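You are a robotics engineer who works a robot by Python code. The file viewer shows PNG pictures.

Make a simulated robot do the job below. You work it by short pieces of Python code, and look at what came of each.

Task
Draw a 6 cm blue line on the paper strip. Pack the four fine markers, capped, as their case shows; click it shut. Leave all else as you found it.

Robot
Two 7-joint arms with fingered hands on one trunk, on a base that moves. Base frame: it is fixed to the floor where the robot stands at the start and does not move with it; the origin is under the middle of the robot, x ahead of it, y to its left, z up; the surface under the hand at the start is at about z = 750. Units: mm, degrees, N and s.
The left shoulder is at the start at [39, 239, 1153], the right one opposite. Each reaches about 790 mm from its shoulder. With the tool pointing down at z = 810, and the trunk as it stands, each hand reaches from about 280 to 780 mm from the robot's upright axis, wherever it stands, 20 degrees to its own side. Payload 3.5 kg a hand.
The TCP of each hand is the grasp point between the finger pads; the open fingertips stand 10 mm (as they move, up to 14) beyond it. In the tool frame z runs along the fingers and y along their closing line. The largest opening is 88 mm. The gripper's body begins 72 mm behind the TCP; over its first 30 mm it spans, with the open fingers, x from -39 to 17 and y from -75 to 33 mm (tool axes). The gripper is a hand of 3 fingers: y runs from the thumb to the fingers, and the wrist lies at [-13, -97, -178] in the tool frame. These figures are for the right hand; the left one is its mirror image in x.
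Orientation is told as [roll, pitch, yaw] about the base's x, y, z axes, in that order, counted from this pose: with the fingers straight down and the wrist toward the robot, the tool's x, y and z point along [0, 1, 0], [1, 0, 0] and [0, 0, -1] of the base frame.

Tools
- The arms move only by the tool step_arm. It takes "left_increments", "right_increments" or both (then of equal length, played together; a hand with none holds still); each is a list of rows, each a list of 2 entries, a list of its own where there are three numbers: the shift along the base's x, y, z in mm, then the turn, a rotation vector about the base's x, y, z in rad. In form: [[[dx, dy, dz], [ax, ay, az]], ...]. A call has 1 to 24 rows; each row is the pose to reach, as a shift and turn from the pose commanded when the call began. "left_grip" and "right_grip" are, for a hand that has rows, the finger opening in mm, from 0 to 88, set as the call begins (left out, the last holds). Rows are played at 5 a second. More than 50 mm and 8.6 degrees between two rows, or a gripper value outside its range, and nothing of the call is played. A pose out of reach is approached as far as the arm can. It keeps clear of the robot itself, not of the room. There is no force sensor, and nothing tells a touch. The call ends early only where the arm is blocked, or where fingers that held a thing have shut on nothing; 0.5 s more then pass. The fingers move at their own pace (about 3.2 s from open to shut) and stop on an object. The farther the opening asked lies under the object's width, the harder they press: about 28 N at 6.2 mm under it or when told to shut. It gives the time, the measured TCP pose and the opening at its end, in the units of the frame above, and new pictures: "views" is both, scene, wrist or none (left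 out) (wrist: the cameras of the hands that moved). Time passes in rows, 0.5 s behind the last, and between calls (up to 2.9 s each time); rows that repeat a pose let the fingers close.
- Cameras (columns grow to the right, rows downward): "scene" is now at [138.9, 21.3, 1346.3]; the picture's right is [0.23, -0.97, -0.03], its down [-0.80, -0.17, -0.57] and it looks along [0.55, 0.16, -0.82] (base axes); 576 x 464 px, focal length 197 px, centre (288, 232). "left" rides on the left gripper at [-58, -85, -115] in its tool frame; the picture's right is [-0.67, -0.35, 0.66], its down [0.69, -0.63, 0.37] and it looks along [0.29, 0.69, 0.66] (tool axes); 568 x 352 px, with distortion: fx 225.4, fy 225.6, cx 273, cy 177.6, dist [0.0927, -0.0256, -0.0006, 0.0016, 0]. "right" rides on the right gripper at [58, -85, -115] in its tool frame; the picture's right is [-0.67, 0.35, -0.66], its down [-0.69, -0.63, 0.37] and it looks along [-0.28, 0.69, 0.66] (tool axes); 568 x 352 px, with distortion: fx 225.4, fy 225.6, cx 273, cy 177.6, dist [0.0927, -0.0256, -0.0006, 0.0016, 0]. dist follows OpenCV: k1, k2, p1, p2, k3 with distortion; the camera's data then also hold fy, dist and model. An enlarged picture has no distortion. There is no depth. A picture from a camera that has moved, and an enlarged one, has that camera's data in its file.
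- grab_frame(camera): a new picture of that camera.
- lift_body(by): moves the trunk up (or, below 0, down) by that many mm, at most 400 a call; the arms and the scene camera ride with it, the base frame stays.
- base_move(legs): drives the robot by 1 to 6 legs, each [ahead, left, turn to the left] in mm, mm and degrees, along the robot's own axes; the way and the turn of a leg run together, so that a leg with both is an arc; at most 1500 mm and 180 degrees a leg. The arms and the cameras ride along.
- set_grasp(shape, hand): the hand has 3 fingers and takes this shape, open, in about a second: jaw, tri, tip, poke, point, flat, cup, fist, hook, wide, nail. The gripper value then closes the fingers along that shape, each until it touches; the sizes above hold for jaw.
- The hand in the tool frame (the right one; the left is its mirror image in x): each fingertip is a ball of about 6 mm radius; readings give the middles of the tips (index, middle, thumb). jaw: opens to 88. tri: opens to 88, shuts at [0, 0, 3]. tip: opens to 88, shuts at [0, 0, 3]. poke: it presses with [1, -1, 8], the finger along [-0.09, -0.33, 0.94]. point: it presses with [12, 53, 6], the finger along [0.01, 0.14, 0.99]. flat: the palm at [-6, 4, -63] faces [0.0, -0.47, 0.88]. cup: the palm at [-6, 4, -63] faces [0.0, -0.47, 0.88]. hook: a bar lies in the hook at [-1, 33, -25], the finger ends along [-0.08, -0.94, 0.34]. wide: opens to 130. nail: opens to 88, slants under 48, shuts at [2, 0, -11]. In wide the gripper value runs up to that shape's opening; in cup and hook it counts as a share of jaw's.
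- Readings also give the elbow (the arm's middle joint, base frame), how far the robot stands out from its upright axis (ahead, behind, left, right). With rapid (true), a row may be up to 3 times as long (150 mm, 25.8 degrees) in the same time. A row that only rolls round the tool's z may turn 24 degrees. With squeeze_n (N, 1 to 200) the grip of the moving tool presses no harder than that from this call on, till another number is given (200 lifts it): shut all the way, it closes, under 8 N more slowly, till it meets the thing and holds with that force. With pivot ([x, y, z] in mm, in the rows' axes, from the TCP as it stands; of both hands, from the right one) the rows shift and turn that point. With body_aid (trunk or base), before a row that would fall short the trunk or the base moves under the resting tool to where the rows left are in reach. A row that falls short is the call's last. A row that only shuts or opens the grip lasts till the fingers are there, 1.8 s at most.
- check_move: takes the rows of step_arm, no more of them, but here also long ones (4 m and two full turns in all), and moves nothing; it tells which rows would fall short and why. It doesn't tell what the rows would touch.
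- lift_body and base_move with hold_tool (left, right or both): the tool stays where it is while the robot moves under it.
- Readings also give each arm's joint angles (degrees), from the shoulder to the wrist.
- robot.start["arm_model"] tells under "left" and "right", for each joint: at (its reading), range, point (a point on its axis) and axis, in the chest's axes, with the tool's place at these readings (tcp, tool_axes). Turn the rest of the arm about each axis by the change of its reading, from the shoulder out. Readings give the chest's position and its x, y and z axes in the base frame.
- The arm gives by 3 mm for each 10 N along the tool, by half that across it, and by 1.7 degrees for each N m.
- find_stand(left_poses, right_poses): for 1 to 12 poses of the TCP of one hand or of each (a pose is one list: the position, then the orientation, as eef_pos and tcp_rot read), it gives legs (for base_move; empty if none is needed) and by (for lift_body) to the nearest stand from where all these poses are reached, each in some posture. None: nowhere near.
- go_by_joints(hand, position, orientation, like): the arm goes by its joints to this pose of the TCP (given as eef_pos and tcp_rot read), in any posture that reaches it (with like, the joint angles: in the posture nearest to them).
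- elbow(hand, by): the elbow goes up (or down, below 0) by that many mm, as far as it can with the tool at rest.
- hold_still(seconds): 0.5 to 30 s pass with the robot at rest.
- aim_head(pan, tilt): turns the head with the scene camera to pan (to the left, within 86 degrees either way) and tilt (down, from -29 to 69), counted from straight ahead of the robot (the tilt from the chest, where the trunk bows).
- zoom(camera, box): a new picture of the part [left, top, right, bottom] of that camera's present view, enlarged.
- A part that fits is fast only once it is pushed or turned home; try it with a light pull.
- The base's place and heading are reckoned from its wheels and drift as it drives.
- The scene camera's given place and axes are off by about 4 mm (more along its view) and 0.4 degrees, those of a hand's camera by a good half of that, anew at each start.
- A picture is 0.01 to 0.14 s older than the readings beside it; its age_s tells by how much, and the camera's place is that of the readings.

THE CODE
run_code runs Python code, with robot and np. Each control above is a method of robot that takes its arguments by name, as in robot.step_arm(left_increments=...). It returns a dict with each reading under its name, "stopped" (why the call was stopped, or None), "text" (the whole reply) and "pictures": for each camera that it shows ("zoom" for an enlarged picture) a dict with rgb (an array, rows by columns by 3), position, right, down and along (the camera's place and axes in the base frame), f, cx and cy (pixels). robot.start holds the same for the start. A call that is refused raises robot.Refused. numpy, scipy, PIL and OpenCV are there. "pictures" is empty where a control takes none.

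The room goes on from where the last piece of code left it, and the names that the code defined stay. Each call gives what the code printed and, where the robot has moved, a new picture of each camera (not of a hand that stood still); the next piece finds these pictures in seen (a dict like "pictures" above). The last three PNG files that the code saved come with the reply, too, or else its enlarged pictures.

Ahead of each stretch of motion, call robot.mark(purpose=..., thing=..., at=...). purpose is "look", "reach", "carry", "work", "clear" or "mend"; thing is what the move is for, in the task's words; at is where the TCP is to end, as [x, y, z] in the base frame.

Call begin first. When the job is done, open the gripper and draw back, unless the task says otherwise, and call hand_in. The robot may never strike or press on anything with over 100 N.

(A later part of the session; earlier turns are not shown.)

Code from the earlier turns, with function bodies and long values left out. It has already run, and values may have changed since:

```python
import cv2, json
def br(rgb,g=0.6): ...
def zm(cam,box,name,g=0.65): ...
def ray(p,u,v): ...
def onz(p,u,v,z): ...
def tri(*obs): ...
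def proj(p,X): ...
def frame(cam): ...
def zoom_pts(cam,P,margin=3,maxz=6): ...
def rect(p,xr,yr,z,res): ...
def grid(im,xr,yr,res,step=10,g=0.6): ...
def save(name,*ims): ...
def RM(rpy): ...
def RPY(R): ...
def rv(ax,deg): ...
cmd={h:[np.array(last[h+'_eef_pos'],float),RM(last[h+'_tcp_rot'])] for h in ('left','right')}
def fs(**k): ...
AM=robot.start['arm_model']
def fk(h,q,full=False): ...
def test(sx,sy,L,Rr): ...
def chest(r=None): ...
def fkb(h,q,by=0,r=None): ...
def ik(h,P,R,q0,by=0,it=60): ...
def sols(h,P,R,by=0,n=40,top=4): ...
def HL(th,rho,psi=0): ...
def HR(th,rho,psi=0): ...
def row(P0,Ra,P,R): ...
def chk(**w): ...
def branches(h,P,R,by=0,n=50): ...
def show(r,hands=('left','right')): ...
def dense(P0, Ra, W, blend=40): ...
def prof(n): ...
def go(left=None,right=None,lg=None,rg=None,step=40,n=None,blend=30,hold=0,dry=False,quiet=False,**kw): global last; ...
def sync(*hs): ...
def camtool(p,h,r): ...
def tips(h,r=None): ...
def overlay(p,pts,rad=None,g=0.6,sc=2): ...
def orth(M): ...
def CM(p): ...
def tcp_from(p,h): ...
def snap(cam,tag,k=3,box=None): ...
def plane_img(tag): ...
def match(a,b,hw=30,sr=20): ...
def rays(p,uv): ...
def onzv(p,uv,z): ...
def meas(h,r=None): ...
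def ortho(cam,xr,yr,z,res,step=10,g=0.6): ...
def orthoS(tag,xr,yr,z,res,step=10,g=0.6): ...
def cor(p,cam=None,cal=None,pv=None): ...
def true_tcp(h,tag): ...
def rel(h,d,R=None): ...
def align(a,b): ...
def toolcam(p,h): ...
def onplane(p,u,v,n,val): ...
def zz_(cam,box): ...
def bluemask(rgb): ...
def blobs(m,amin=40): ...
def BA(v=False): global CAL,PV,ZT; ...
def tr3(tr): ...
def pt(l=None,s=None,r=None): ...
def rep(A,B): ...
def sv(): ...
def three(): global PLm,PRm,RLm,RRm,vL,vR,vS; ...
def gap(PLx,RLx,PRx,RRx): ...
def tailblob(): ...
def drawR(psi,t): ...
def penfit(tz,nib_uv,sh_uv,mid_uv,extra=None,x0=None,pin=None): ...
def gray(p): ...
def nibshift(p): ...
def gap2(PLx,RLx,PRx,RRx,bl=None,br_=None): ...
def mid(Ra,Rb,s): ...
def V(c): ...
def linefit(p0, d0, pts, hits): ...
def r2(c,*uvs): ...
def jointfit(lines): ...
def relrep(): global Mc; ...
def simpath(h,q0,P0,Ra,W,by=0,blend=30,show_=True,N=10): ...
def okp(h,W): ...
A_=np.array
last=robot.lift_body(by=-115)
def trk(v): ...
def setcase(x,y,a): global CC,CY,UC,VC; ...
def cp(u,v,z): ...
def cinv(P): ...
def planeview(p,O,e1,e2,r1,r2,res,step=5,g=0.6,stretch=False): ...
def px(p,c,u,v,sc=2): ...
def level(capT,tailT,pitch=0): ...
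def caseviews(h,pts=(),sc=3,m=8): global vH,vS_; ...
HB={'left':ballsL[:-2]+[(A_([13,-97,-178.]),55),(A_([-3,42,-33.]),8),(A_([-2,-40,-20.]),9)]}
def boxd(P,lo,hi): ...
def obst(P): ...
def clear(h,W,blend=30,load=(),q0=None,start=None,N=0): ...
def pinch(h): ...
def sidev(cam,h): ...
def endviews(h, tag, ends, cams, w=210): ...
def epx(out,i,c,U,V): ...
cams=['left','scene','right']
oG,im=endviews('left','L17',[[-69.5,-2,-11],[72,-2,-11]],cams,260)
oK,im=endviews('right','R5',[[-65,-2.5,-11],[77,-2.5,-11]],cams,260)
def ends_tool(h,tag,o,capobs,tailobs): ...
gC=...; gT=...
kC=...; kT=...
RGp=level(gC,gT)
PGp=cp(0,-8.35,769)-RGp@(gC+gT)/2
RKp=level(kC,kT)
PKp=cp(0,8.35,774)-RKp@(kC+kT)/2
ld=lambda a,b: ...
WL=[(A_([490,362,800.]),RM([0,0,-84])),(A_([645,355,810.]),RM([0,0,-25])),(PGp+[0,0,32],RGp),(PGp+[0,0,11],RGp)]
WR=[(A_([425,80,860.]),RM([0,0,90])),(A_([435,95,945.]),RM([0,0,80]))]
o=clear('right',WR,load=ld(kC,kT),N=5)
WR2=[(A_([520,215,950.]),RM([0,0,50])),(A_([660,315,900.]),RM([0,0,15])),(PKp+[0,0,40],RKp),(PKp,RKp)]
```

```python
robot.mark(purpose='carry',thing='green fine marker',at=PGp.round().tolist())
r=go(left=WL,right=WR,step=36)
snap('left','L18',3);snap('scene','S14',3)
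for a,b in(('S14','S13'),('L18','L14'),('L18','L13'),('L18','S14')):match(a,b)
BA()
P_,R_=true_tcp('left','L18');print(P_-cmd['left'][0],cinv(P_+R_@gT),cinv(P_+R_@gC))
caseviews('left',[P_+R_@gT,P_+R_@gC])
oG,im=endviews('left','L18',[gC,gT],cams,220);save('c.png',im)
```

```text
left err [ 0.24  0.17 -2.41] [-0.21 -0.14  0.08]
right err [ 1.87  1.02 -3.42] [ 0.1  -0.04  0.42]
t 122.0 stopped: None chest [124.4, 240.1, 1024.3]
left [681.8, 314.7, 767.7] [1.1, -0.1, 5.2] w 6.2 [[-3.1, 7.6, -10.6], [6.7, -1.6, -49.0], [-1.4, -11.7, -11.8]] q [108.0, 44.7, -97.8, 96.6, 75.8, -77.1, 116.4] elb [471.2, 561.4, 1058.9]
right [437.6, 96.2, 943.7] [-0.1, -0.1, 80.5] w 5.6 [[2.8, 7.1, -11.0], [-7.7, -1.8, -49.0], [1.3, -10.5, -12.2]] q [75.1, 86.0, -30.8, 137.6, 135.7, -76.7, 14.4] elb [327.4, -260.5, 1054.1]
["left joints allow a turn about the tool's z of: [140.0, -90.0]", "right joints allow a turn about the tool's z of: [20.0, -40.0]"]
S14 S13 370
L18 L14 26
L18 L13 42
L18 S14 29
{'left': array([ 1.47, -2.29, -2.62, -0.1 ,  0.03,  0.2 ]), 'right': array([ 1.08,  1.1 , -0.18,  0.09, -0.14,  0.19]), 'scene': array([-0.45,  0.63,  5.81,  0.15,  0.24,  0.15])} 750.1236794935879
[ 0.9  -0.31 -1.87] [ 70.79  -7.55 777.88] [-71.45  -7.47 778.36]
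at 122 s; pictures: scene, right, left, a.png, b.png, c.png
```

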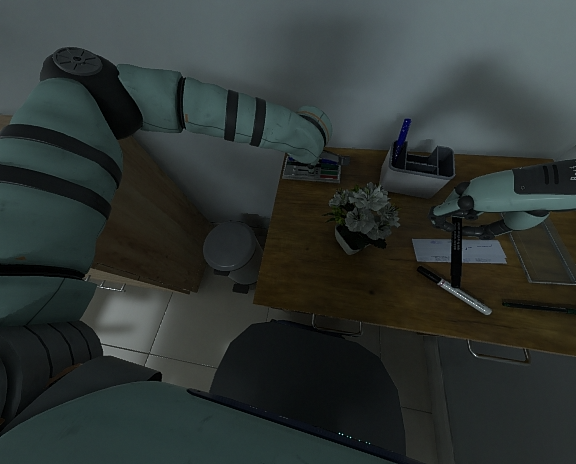

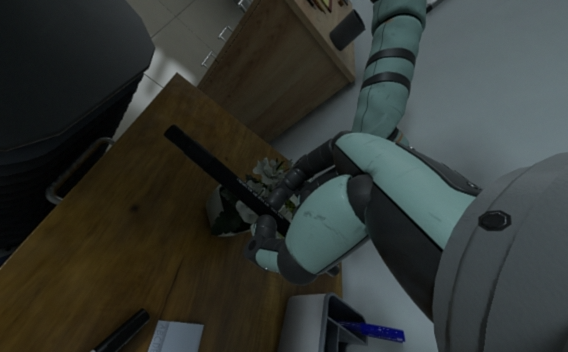

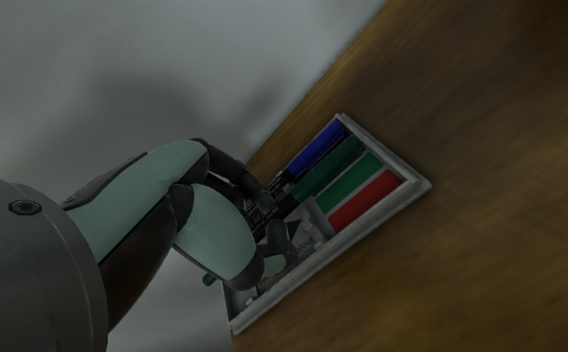

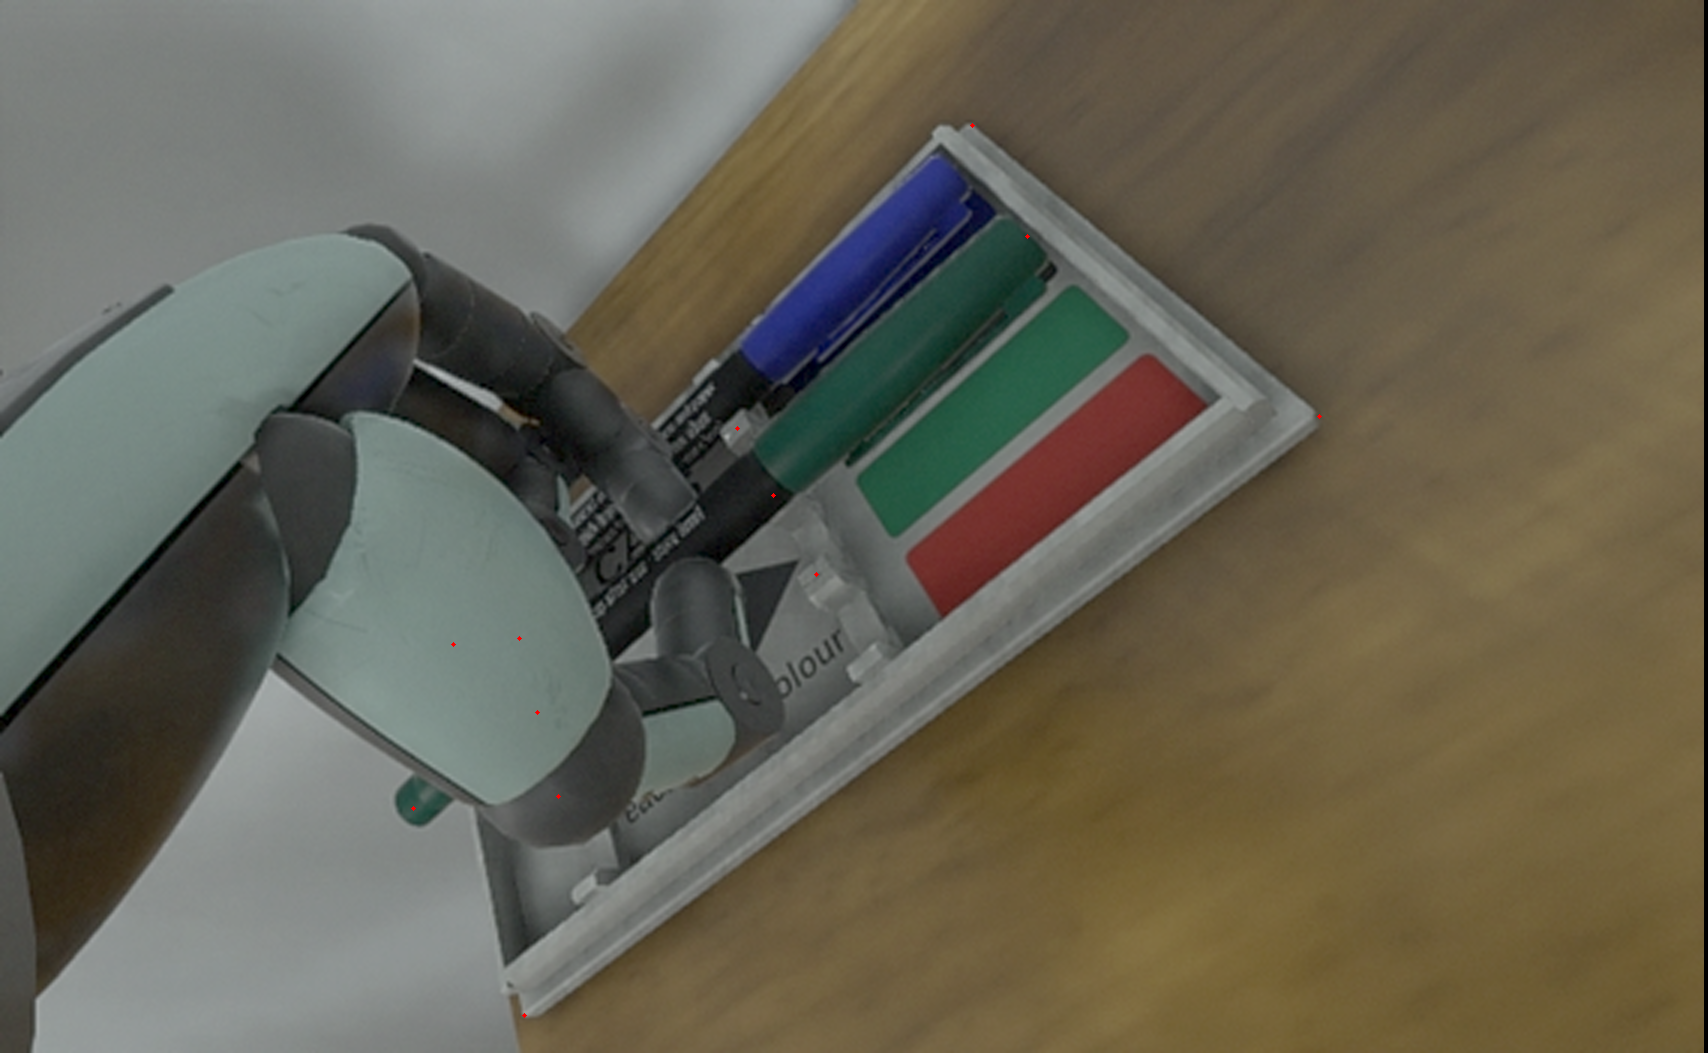

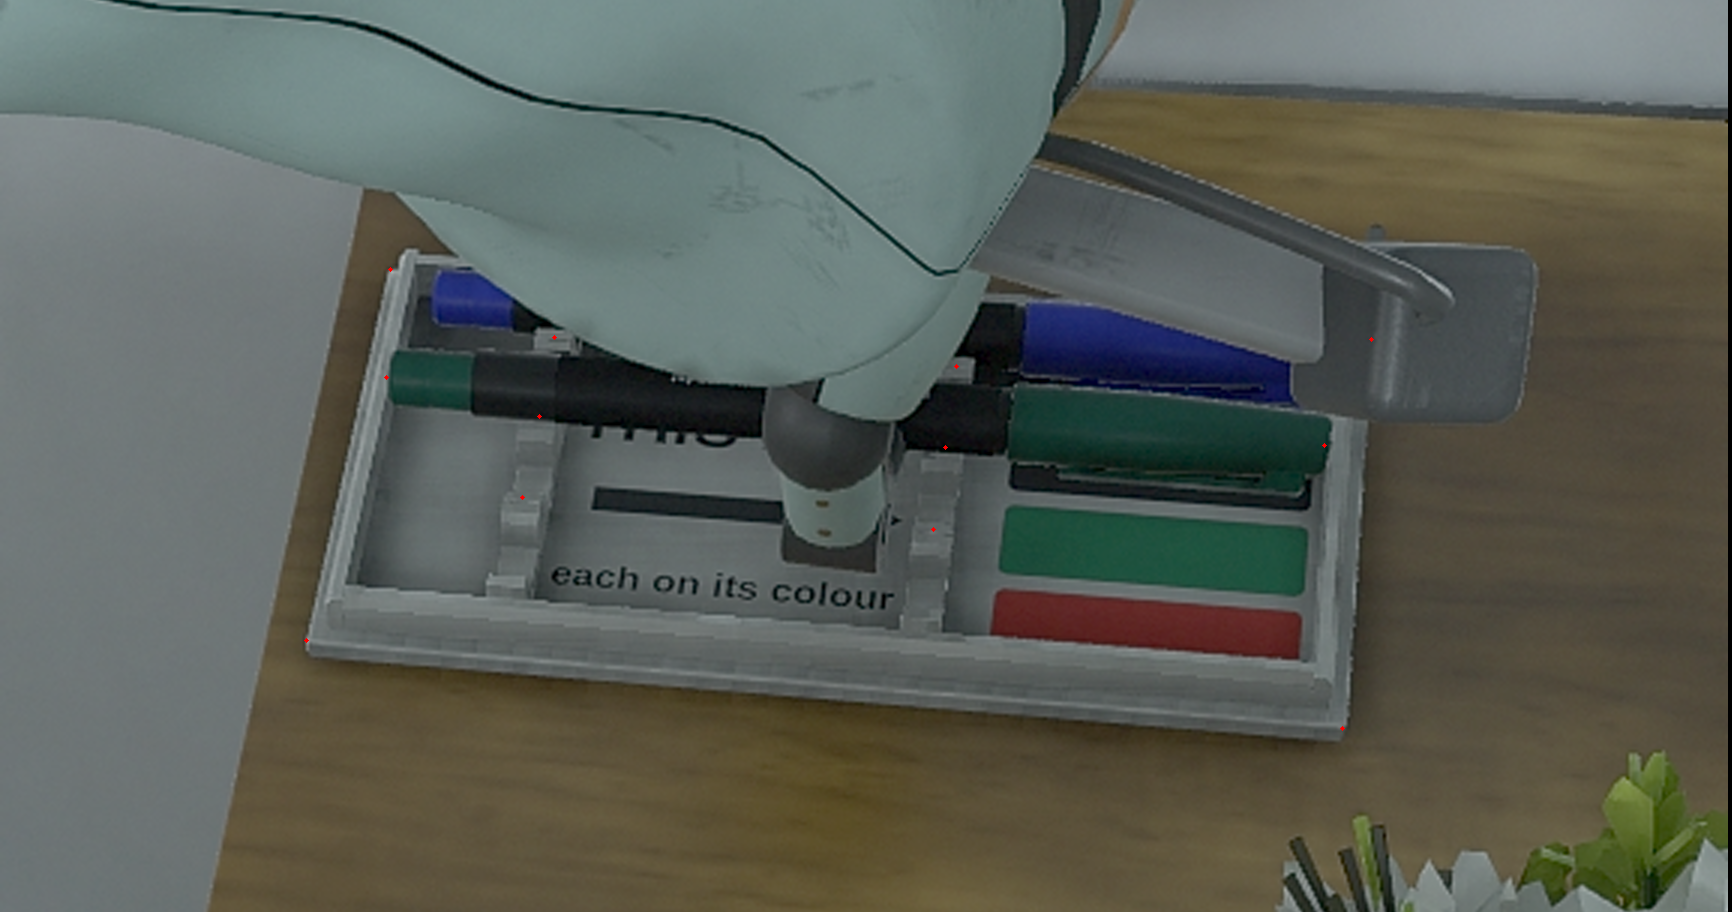

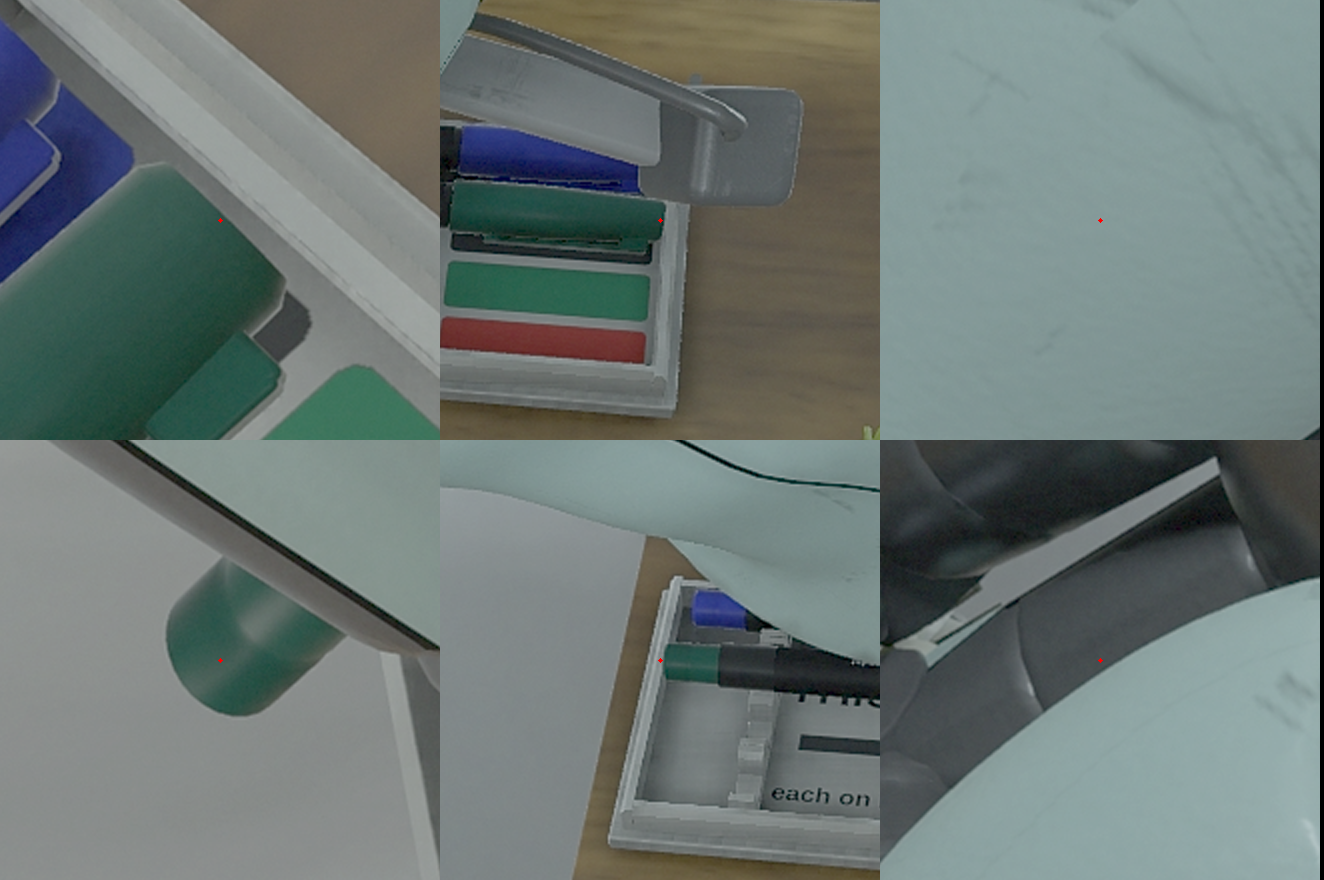

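```python
r=go(left=rel('left',[-0.8,0.4,-9.5]),n=3)
P_,R_=meas('left');m=cinv(P_+R_@(gT+gC)/2);print(m)
if abs(m[0])<2.5 and abs(m[1]+8.35)<2.5:
    r=go(left=rel('left',[0,0,0]),n=1,lg=20)
caseviews('left',[cp(-71.2,-8.35,763),cp(70.2,-8.35,763)])
```

```text
left err [-0.69 -0.61 -3.15] [-0.15 -0.13  0.09]
t 123.0 stopped: None chest [124.5, 240.2, 1024.3]
left [679.0, 314.9, 758.0] [1.1, -0.1, 5.2] w 6.2 [[-3.1, 7.6, -10.6], [6.7, -1.6, -49.0], [-1.4, -11.7, -11.8]] q [107.0, 44.1, -98.1, 96.3, 74.4, -76.8, 117.1] elb [470.9, 558.9, 1055.1]
["left joints allow a turn about the tool's z of: [50.0, -90.0]"]
[ -0.09  -9.87 767.34]
left err [ 0.13  0.59 -1.06] [-0.15 -0.2   0.03]
t 124.8 stopped: None chest [124.5, 240.2, 1024.3]
left [677.8, 315.3, 758.4] [1.1, -0.1, 5.1] w 19.9 [[-2.2, 16.2, -10.4], [7.4, -3.6, -39.8], [-2.1, -15.8, -11.9]] q [107.0, 44.4, -98.1, 96.6, 74.4, -76.8, 117.1] elb [470.7, 559.1, 1050.7]
["left joints allow a turn about the tool's z of: [50.0, -90.0]"]
at 125 s; pictures: scene, left, a.png, b.png
```

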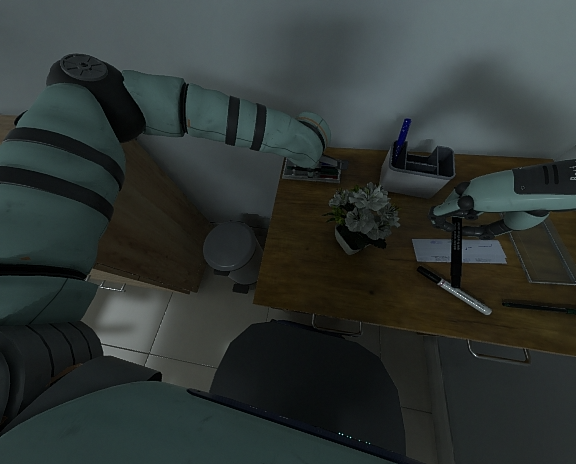

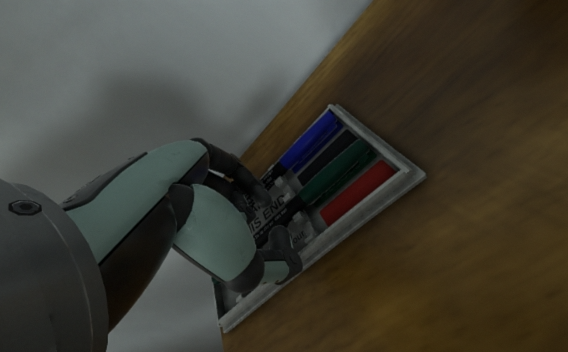

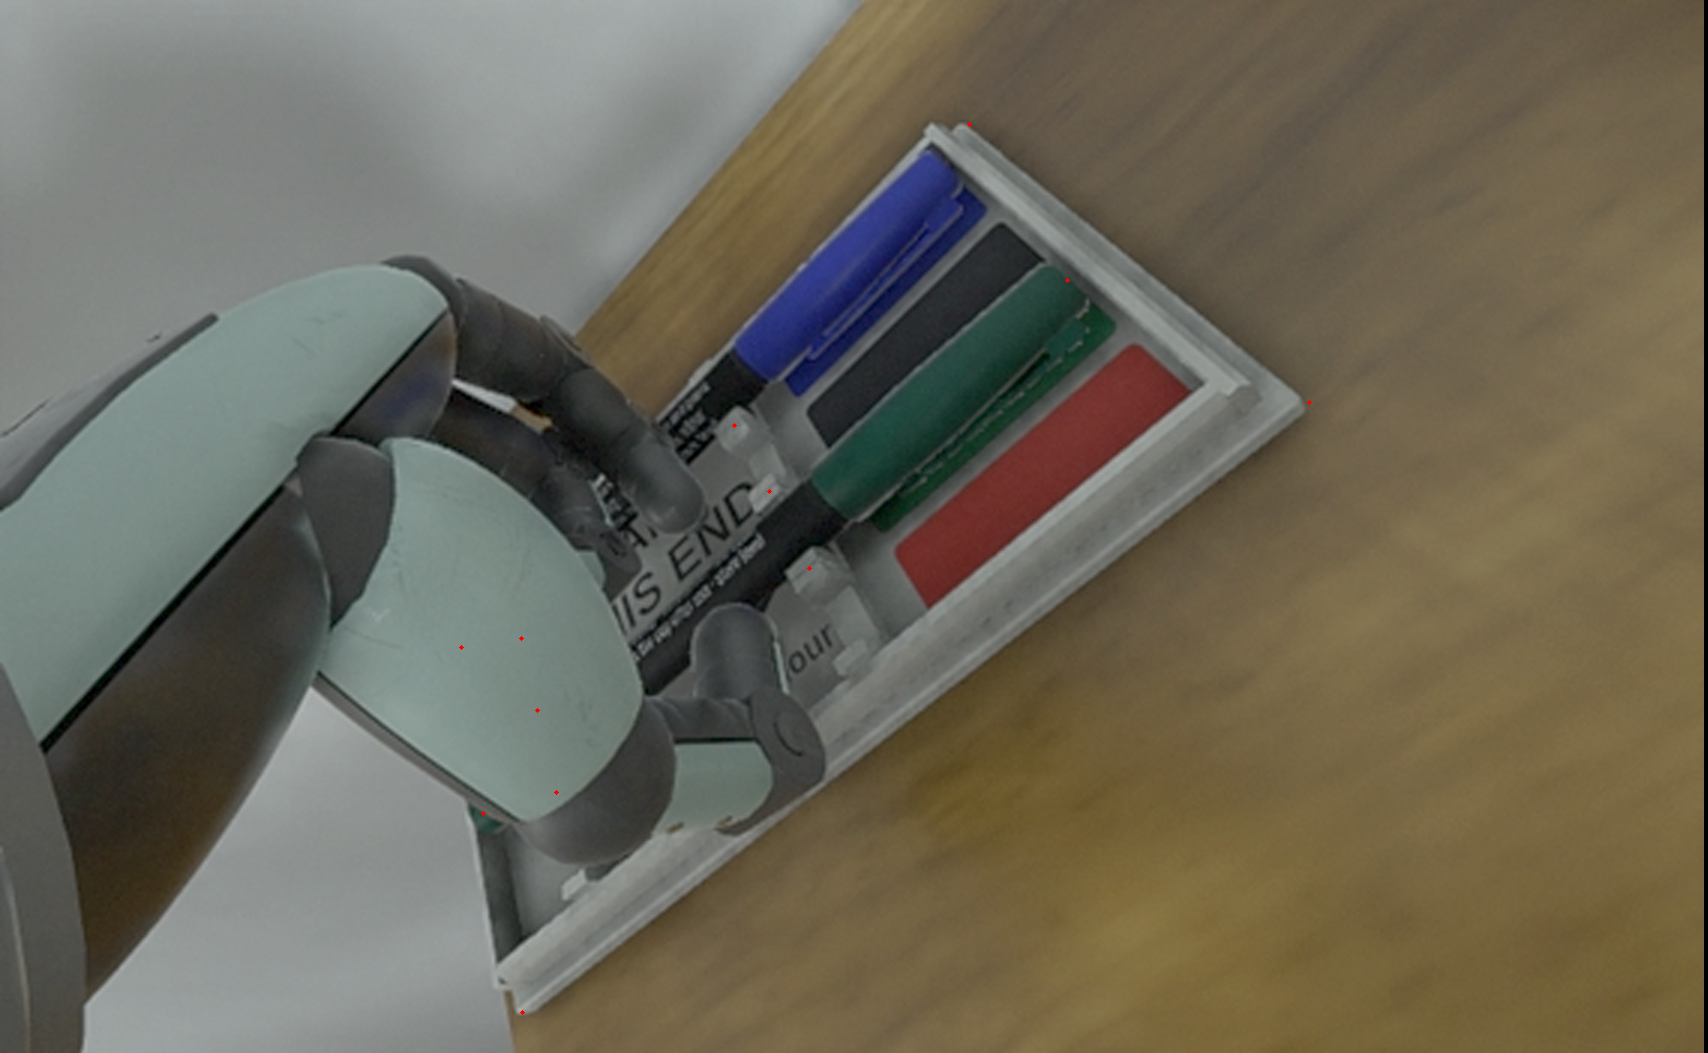

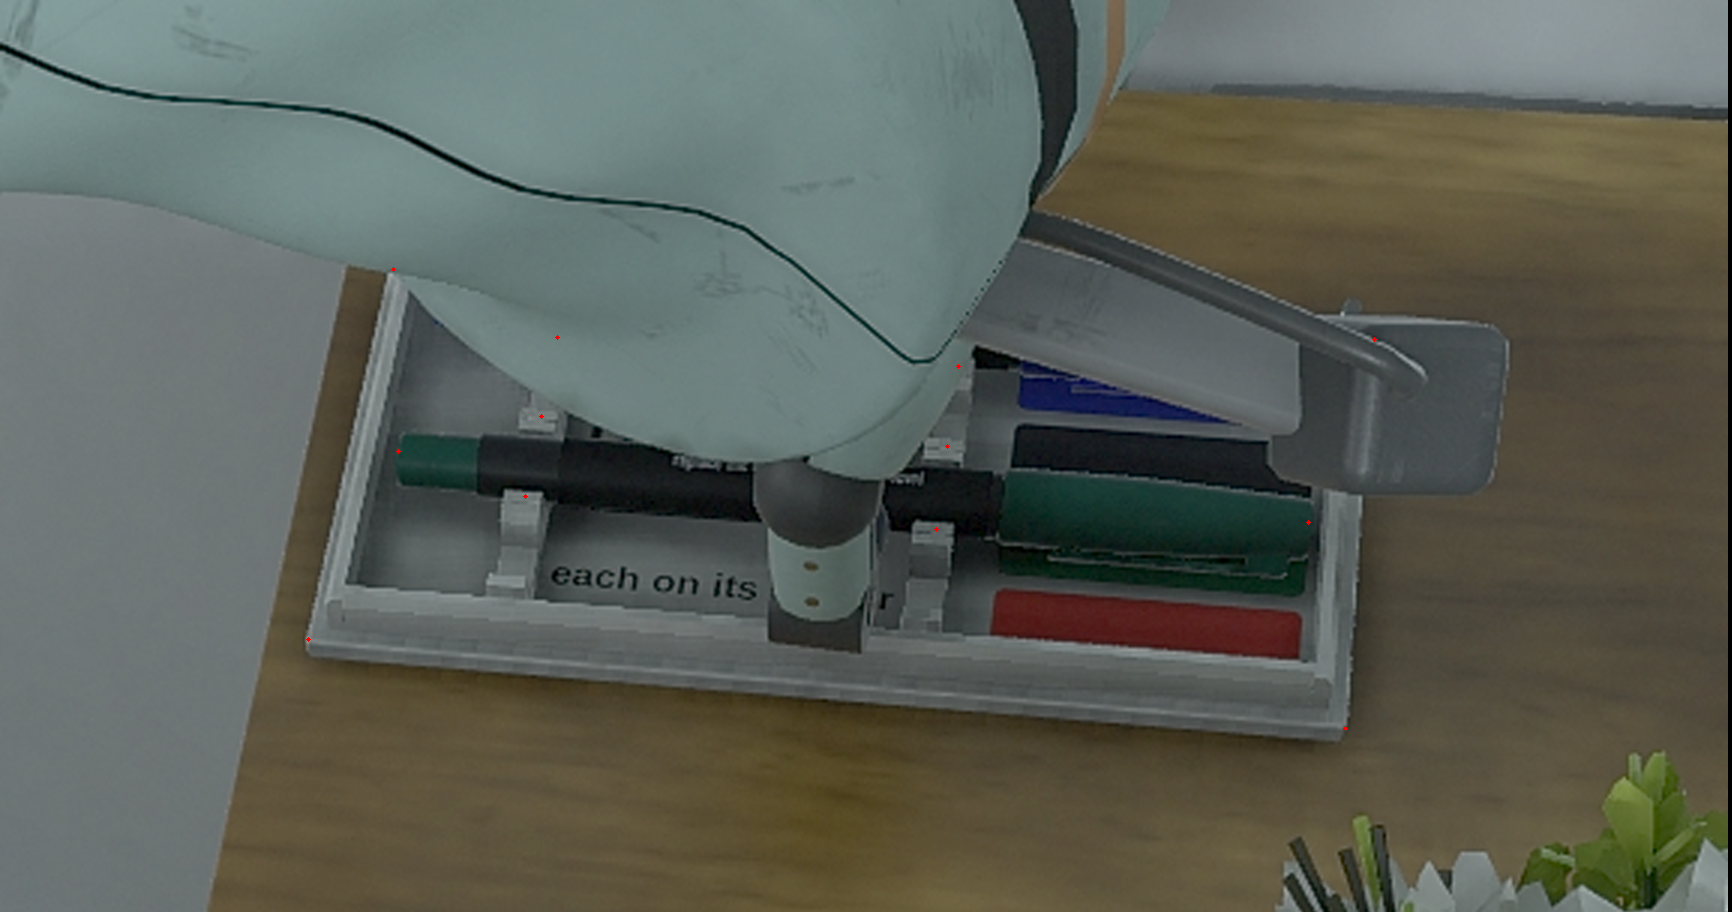

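```python
def swivel(h,q,dz):
    q=A_(q,float);P,R,pts,ax=fkb(h,q);z0=pts[3][2];rg=A_(AM[h]['range'])
    for _ in range(400):
        p_,R_,pts,ax=fkb(h,q)
        if (pts[3][2]-z0-dz)*np.sign(dz)>=0:break
        J=np.vstack([np.cross(ax,p_-pts).T/300,ax.T]);nv=np.linalg.svd(J)[2][-1]
        s=np.sign((fkb(h,q+nv*0.5)[2][3][2]-pts[3][2])*dz)
        q,_=ik(h,P,R,q+s*nv*1.5)
    return q
qR=A_(last['right_joint angles'])
for dz in (0,60,100,140):
    q=swivel('right',qR,dz) if dz else qR;print('== dz',dz,q.round(),fkb('right',q)[2][3].round())
    o=clear('right',WR2,load=ld(kC,kT),N=2,q0=q)
    Rr=RM([0,0,-3])
    W3=[(PKp+[0,0,100],RKp),(A_([620,170,950.]),Rr),(A_([610,-40,920.]),Rr),(A_([679,-143,820.]),Rr),(A_([679,-143,745.]),Rr)]
    o=clear('right',W3,N=1,q0=o[-1][0],start=WR2[-1])
    Rs=RM([0,0,58])
    W4=[(A_([660,-143,820.]),Rr),(A_([480,30,860.]),RM([0,0,35])),(A_([375,200,850.]),RM([0,0,40])),(A_([390,310,800.]),Rs),(A_([390,310,745.]),Rs)]
    o=clear('right',W4,N=3,q0=o[-1][0],start=W3[-1],load=ld(kC,kT))
    Rl=RM([0,0,-82])
    W5=[(A_([390,310,820.]),Rs),(A_([385,150,860.]),RM([0,0,40])),(A_([520,-60,860.]),RM([0,0,-20])),(A_([553,-202,820.]),Rl),(A_([553,-202,760.]),Rl)]
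    o=clear('right',W5,N=4,q0=o[-1][0],start=W4[-1])
```

```text
== dz 0 [ 75.  86. -31. 138. 136. -77.  14.] [ 327. -262. 1053.]
    [105.  47. -63. 112.  96. -91.  82.] True [ 472.  -91. 1061.]
    [ 99.  20. -78.  71.  72. -86. 106.] True [485.  34. 982.]
right len 521 ok True {'plant': (-7, 'arm0.4', 99), 'holder': (89, 'arm0.4', 99), 'wall': (30, 'arm1.0', 0)} min elbow z 982
    [ 69.  83. -66.  96.  73. -51.  62.] True [ 332. -262. 1012.]
right len 728 ok True {'plant': (-3, 'arm0.4', 0), 'holder': (55, 'h1', 50), 'wall': (23, 'arm1.0', 83)} min elbow z 985
    [ 75. 102. -61. 132.  85. -54.  58.] True [ 266. -282. 1085.]
    [  57.   46.  -29.  144.  105. -136.  105.] False [ 386. -162.  865.]
    [  38.    4.  -47.  131.   60. -129.   58.] True [286.  22. 733.]
right len 707 ok False {'plant': (-13, 'h20', 63), 'holder': (34, 'load', 17), 'wall': (8, 'arm1.0', 31)} min elbow z 732
    [  54.   37.  -25.  144.  127. -164.  127.] False [ 382. -126.  831.]
    [  39.   52.   -1.  144.  120. -164.  131.] False [ 311. -214.  847.]
    [  36.   67.   -5.  131.  111. -160.  156.] True [ 288. -261.  907.]
    [  45.   79.  -34.  113.   97. -134.  170.] True [ 294. -274.  964.]
right len 1009 ok False {'plant': (4, 'h20', 27), 'holder': (92, 'h18', 99), 'wall': (11, 'arm1.0', 92)} min elbow z 733
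== dz 60 [102.  95. -64. 139. 137. -62.   3.] [ 304. -261. 1113.]
    [120.  51. -82. 112.  96. -73.  80.] True [ 457.  -91. 1130.]
    [110.  21. -96.  71.  81. -74. 110.] True [ 487.   47. 1035.]
right len 521 ok True {'plant': (12, 'arm0.3', 99), 'holder': (97, 'load', 53), 'wall': (31, 'arm1.0', 0)} min elbow z 1035
    [ 93.  84. -98.  96.  71. -39.  68.] True [ 349. -249. 1060.]
right len 728 ok True {'plant': (16, 'arm0.3', 0), 'holder': (55, 'h1', 50), 'wall': (32, 'h20', 0)} min elbow z 1039
    [104. 103. -94. 132.  81. -49.  59.] True [ 268. -276. 1107.]
    [116.  78. -93. 144.  73. -72. 102.] False [ 379. -210. 1124.]
    [ 119.   28. -108.  133.   50.  -64.  116.] True [ 484.   22. 1087.]
right len 707 ok False {'plant': (-13, 'h20', 63), 'holder': (34, 'load', 17), 'wall': (14, 'arm1.0', 41)} min elbow z 1062
    [ 170.   59. -147.  144.   41.  -41.  132.] False [ 321. -105. 1288.]
    [ 157.   93. -147.  144.   71.  -70.  119.] False [ 283. -243. 1176.]
    [ 150.   92. -147.  133.   84.  -86.  144.] True [ 295. -243. 1167.]
    [ 131.   80. -146.  113.   92.  -81.  166.] True [ 360. -215. 1145.]
right len 1009 ok False {'plant': (4, 'h20', 27), 'holder': (92, 'h18', 99), 'wall': (40, 'arm1.0', 57)} min elbow z 1088
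== dz 100 [ 136.   96. -102.  139.  139.  -53.   -6.] [ 290. -252. 1154.]
    [ 145.   48. -113.  112.   98.  -44.   76.] True [ 415.  -54. 1227.]
    [ 128.   13. -126.   71.   96.  -49.  110.] True [ 466.  100. 1106.]
right len 521 ok True {'plant': (28, 'h0', 21), 'holder': (97, 'load', 53), 'wall': (32, 'h20', 94)} min elbow z 1106
    [ 118.   78. -135.   95.   64.  -24.   80.] True [ 376. -216. 1113.]
right len 728 ok True {'plant': (34, 'arm0.2', 0), 'holder': (55, 'h1', 50), 'wall': (32, 'h20', 0)} min elbow z 1110
    [ 146.   98. -142.  131.   75.  -40.   61.] True [ 274. -261. 1146.]
    [ 167.   55. -147.  144.   35.  -40.  136.] False [ 338.  -86. 1285.]
    [ 154.    6. -132.  132.   17.  -45.  170.] True [ 384.  162. 1209.]
right len 707 ok False {'plant': (-13, 'h20', 63), 'holder': (34, 'load', 17), 'wall': (27, 'arm1.0', 41)} min elbow z 1116
    [ 170.   58. -147.  144.   39.  -41.  134.] False [ 323.  -98. 1290.]
    [ 157.   93. -147.  144.   71.  -70.  119.] False [ 283. -243. 1176.]
    [ 150.   92. -147.  133.   84.  -86.  144.] True [ 295. -243. 1167.]
    [ 131.   80. -146.  113.   92.  -81.  166.] True [ 360. -215. 1145.]
right len 1009 ok False {'plant': (4, 'h20', 27), 'holder': (92, 'h18', 99), 'wall': (40, 'arm1.0', 57)} min elbow z 1145
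== dz 140 [ 163.   92. -134.  138.  143.  -45.  -17.] [ 277. -236. 1194.]
    [ 169.   29. -145.  111.  131.   -9.   43.] True [ 343.   52. 1297.]
    [ 138.    2. -147.   70.  116.  -30.  102.] True [ 432.  157. 1130.]
right len 521 ok False {'plant': (28, 'h0', 21), 'holder': (97, 'load', 53), 'wall': (32, 'h20', 94)} min elbow z 1130
    [ 120.   77. -138.   95.   63.  -22.   82.] True [ 379. -212. 1118.]
right len 728 ok True {'plant': (40, 'arm0.2', 0), 'holder': (55, 'h1', 50), 'wall': (32, 'h20', 0)} min elbow z 1118
    [ 150.   97. -147.  131.   74.  -38.   62.] True [ 276. -257. 1153.]
    [ 167.   55. -147.  144.   35.  -40.  136.] False [ 338.  -86. 1285.]
    [ 154.    6. -132.  132.   17.  -45.  170.] True [ 384.  162. 1209.]
right len 707 ok False {'plant': (-13, 'h20', 63), 'holder': (34, 'load', 17), 'wall': (30, 'arm1.0', 37)} min elbow z 1121
    [ 170.   58. -147.  144.   39.  -41.  134.] False [ 323.  -98. 1290.]
    [ 157.   93. -147.  144.   71.  -70.  119.] False [ 283. -243. 1176.]
    [ 150.   92. -147.  133.   84.  -86.  144.] True [ 295. -243. 1167.]
    [ 131.   80. -146.  113.   92.  -81.  166.] True [ 360. -215. 1145.]
right len 1009 ok False {'plant': (4, 'h20', 27), 'holder': (92, 'h18', 99), 'wall': (40, 'arm1.0', 57)} min elbow z 1145
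at 125 s; pictures: none, as the robot has not moved
```

```python
robot.mark(purpose='carry',thing='black fine marker',at=PKp.round().tolist())
last=robot.elbow(hand='right',by=85);show(last,['right']);sync('right')
WL=[(cmd['left'][0]+[0,4,45],RGp),(A_([640,470,850.]),RM([0,0,-20])),(A_([600,530,850.]),RM([0,0,-35]))]
WR2=[(A_([500,190,955.]),RM([0,0,55])),(A_([665,305,915.]),RM([0,0,15])),(PKp+[0,0,50],RKp),(PKp+[0,0,12],RKp)]
clear('left',WL,N=2);clear('right',WR2,load=ld(kC,kT),N=5)
DL=dense(*cmd['left'],WL,30);DR=dense(*cmd['right'],WR2,30)
print([round(gap2(DL[0][i],DL[1][i],DR[0][i],DR[1][i],HB['left'],HB['right']+ld(kC,kT))) for i in range(0,400,25)])
go(left=WL,right=WR2,dry=True);
```

```text
t 126.3 stopped: None chest [123.9, 239.7, 1026.5]
right [437.9, 96.0, 943.5] [-0.1, -0.1, 80.5] w 4.9 [[2.8, 7.1, -11.0], [-7.7, -1.8, -49.0], [3.7, -11.6, -10.5]] q [113.7, 95.9, -77.6, 139.1, 137.1, -58.6, -0.7] elb [296.8, -254.4, 1130.0]
    [108.  71. -95. 111.  78. -62.  85.] True [ 405.  668. 1097.]
    [103.  96. -93. 115. 107. -42.  16.] True [ 294.  744. 1106.]
left len 295 ok True {'plant': (15, 'h18', 0), 'holder': (115, 'h17', 0), 'wall': (49, 'h20', 3)} min elbow z 1055
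    [122.  79. -83. 134. 114. -57.  38.] True [ 370. -206. 1149.]
    [127.  62. -89. 121. 100. -61.  67.] True [ 422. -134. 1164.]
    [128.  45. -94. 102.  96. -67.  85.] True [ 456.  -52. 1162.]
    [126.  30. -99.  82.  95. -70.  99.] True [ 473.   23. 1132.]
    [ 117.   20. -105.   72.   87.  -67.  110.] True [ 483.   59. 1069.]
right len 525 ok True {'plant': (28, 'arm0.3', 99), 'holder': (90, 'load', 54), 'wall': (32, 'h20', 94)} min elbow z 1069
[156, 134, 106, 83, 64, 52, 53, 52, 44, 47, 63, 73, 74, 76, 93, 106]
16 rows: every row is in reach
left fingertips at the last pose, as now bent (base frame): [[613.0, 520.0, 859.0], [603.0, 539.0, 889.0], [587.0, 539.0, 861.0]]
right fingertips at the last pose, as now bent (base frame): [[702.0, 312.0, 788.0], [693.0, 302.0, 826.0], [683.0, 312.0, 789.0]]
at 126 s; pictures: scene
```

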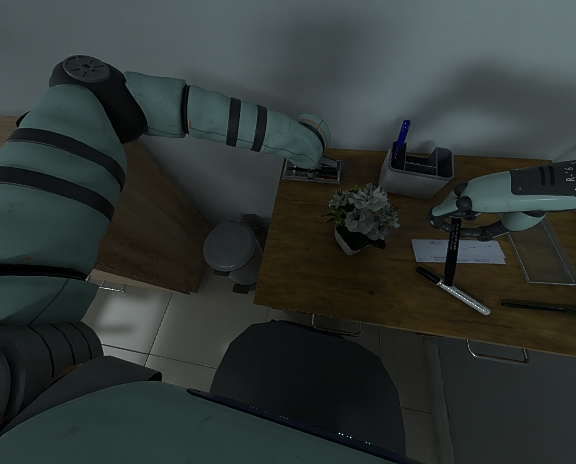

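```python
snap('right','R6',3);snap('scene','S15',3)
for a,b in(('S15','S13'),('R6','S15'),('R6','R2')):match(a,b)
BA()
save('a.png',pinch('right'),cv2.resize(br(frame('right')['rgb'],0.55),None,fx=1.5,fy=1.5))
oK,im=endviews('right','R6',[[-64,-7,-11],[77,3,-11]],['scene','right'],260);save('b.png',im)
```

```text
S15 S13 368
R6 S15 185
R6 R2 194
{'left': array([ 1.51, -2.25, -2.56, -0.1 ,  0.04,  0.2 ]), 'right': array([ 1.09,  1.04, -0.27,  0.09, -0.14,  0.17]), 'scene': array([-0.39,  0.67,  5.88,  0.15,  0.24,  0.16])} 750.0560906486722
at 126 s; pictures: a.png, b.png
```

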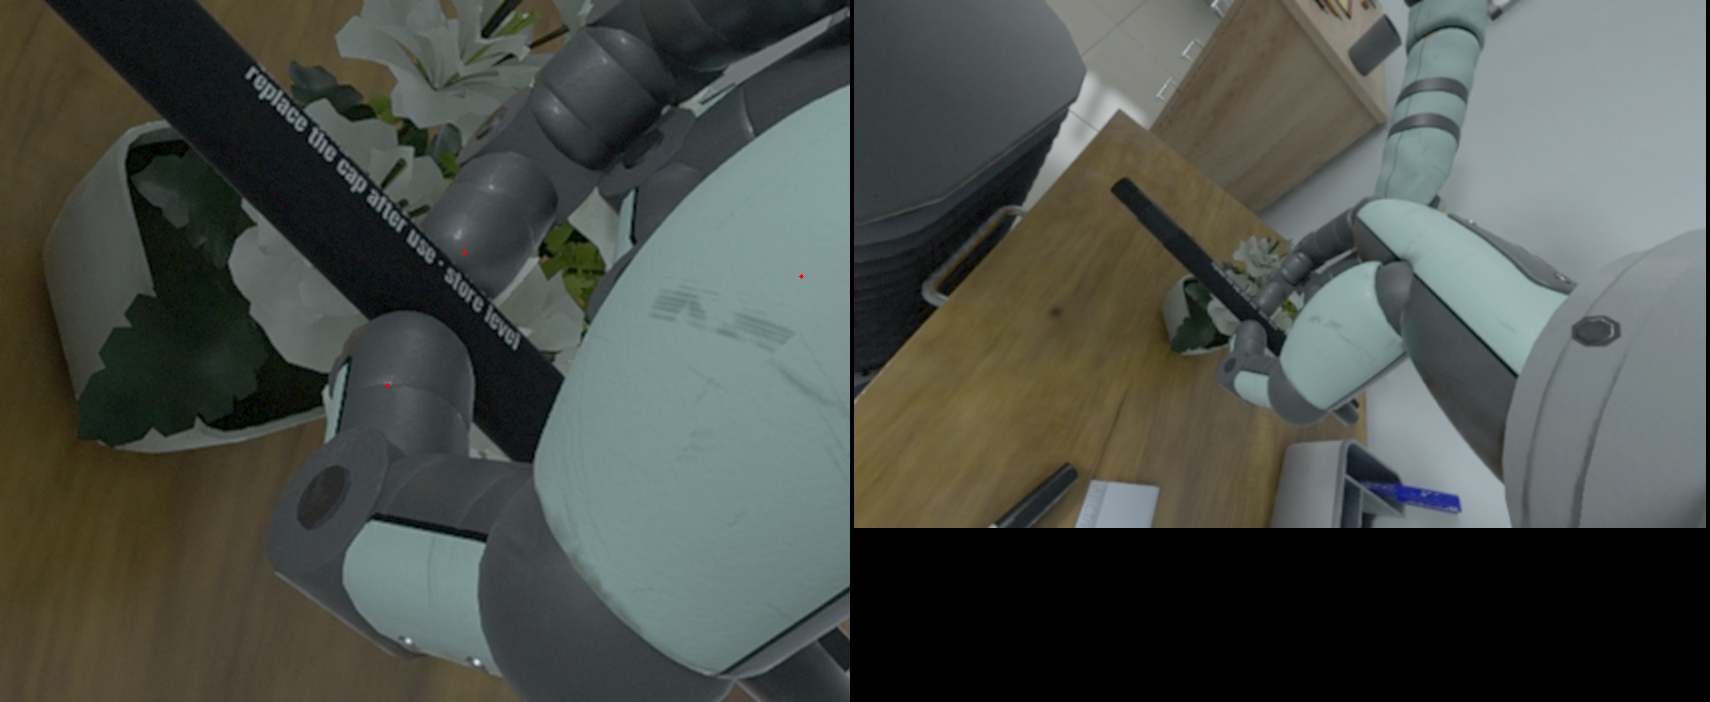

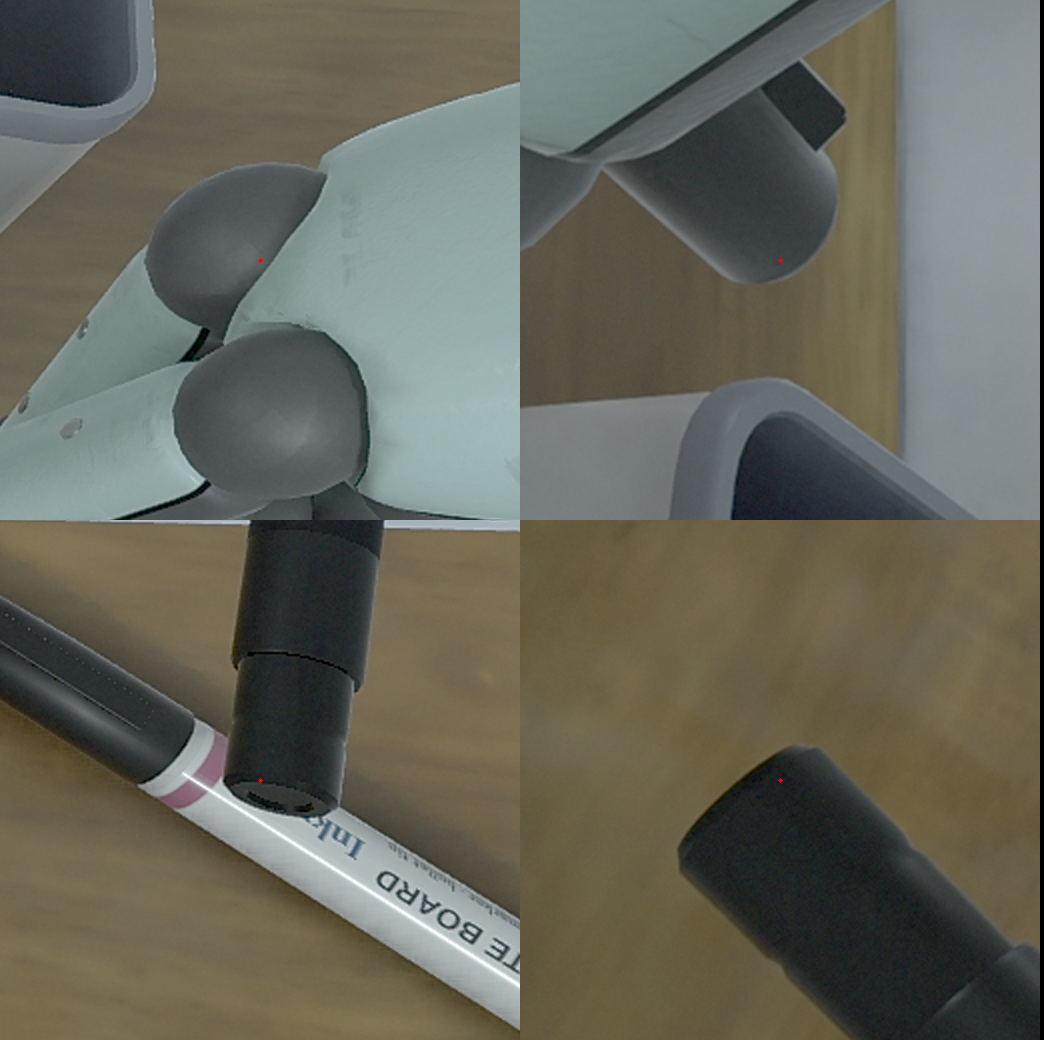

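```python
def onsphere(ob,Cw,L,near):
    p_,c_,u,v=ob;o_,d=ray(cor(p_,c_),u,v);d=d/np.linalg.norm(d);b=d@(Cw-o_);s=np.sqrt(b*b-(np.sum((Cw-o_)**2)-L*L))
    return min((o_+d*(b+s),o_+d*(b-s)),key=lambda x:np.linalg.norm(x-near))
P_,R_=true_tcp('right','R6')
T_,e=tr3([epx(oK,1,'scene',280,799),epx(oK,1,'right',738,799)]);K_=onsphere(epx(oK,0,'right',778,222),T_,141.5,P_+R_@kC)
kT=R_.T@(T_-P_);kC=R_.T@(K_-P_);print(kT,kC,e)
RKp=level(kC,kT);PKp=cp(-0.5,8.35,774)-RKp@(kC+kT)/2;print(PKp,RPY(RKp))
WR2=[(A_([500,190,957.]),RM([0,0,55])),(A_([665,305,915.]),RM([0,0,18])),(PKp+[0,0,50],RKp),(PKp+[0,0,12],RKp)]
clear('right',WR2,load=ld(kC,kT),N=2)
if np.abs(RPY(RKp)).max()<12:
    r=go(left=WL,right=WR2,step=30,lg=26)
    snap('left','L19',3);snap('scene','S16',3);snap('right','R7',3)
    for a,b in(('S16','S13'),('L19','S13'),('L19','L13'),('R7','S13'),('R7','L13')):match(a,b)
    BA()
    P_,R_=true_tcp('right','R7');print(P_-cmd['right'][0],cinv(P_+R_@kT),cinv(P_+R_@kC))
    caseviews('right',[P_+R_@kT,P_+R_@kC])
    oK,im=endviews('right','R7',[kC,kT],cams,220);save('c.png',im)
```

```text
[ 77.67   0.98 -10.32] [-63.72  -4.77 -10.6 ] [0.2, 0.2]
[696.56 308.28 763.52] [ 0.11 -0.    5.83]
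    [127.  54. -91. 112.  98. -63.  75.] True [ 441.  -97. 1163.]
    [ 116.   22. -104.   73.   84.  -64.  103.] True [ 484.   49. 1066.]
right len 507 ok True {'plant': (27, 'arm0.3', 99), 'holder': (89, 'load', 52), 'wall': (32, 'h20', 99)} min elbow z 1066
left err [-0.85 -0.94 -1.31] [ 0.04 -0.05  0.02]
right err [-0.73 -2.21  1.85] [-0.17  0.23 -0.29]
t 131.1 stopped: None chest [125.7, 242.2, 1024.9]
left [599.7, 529.8, 848.5] [0.1, -0.1, -34.9] w 26.4 [[-1.2, 18.7, -9.5], [7.4, -3.6, -39.8], [-1.0, -20.8, -11.9]] q [100.4, 96.4, -89.3, 115.8, 105.9, -44.0, 18.5] elb [292.9, 747.4, 1100.4]
right [696.2, 305.2, 777.0] [-0.1, 0.3, 5.5] w 5.0 [[2.8, 7.1, -11.0], [-7.7, -1.8, -49.0], [2.4, -10.9, -11.3]] q [118.0, 22.8, -106.0, 74.8, 85.6, -62.8, 103.9] elb [481.9, 45.9, 1076.7]
["left joints allow a turn about the tool's z of: [80.0, -130.0]", "right joints allow a turn about the tool's z of: [50.0, -90.0]"]
S16 S13 500
L19 S13 51
L19 L13 14
R7 S13 27
R7 L13 17
{'left': array([ 1.55, -2.35, -2.55, -0.11,  0.03,  0.19]), 'right': array([ 1.12,  1.22, -0.45,  0.12, -0.15,  0.17]), 'scene': array([-0.35,  0.52,  5.66,  0.14,  0.24,  0.15])} 750.0336423602913
[-0.79 -2.15  1.87] [ 68.18   7.76 787.74] [-73.32   7.22 787.99]
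at 131 s; pictures: scene, right, left, a.png, b.png, c.png
```

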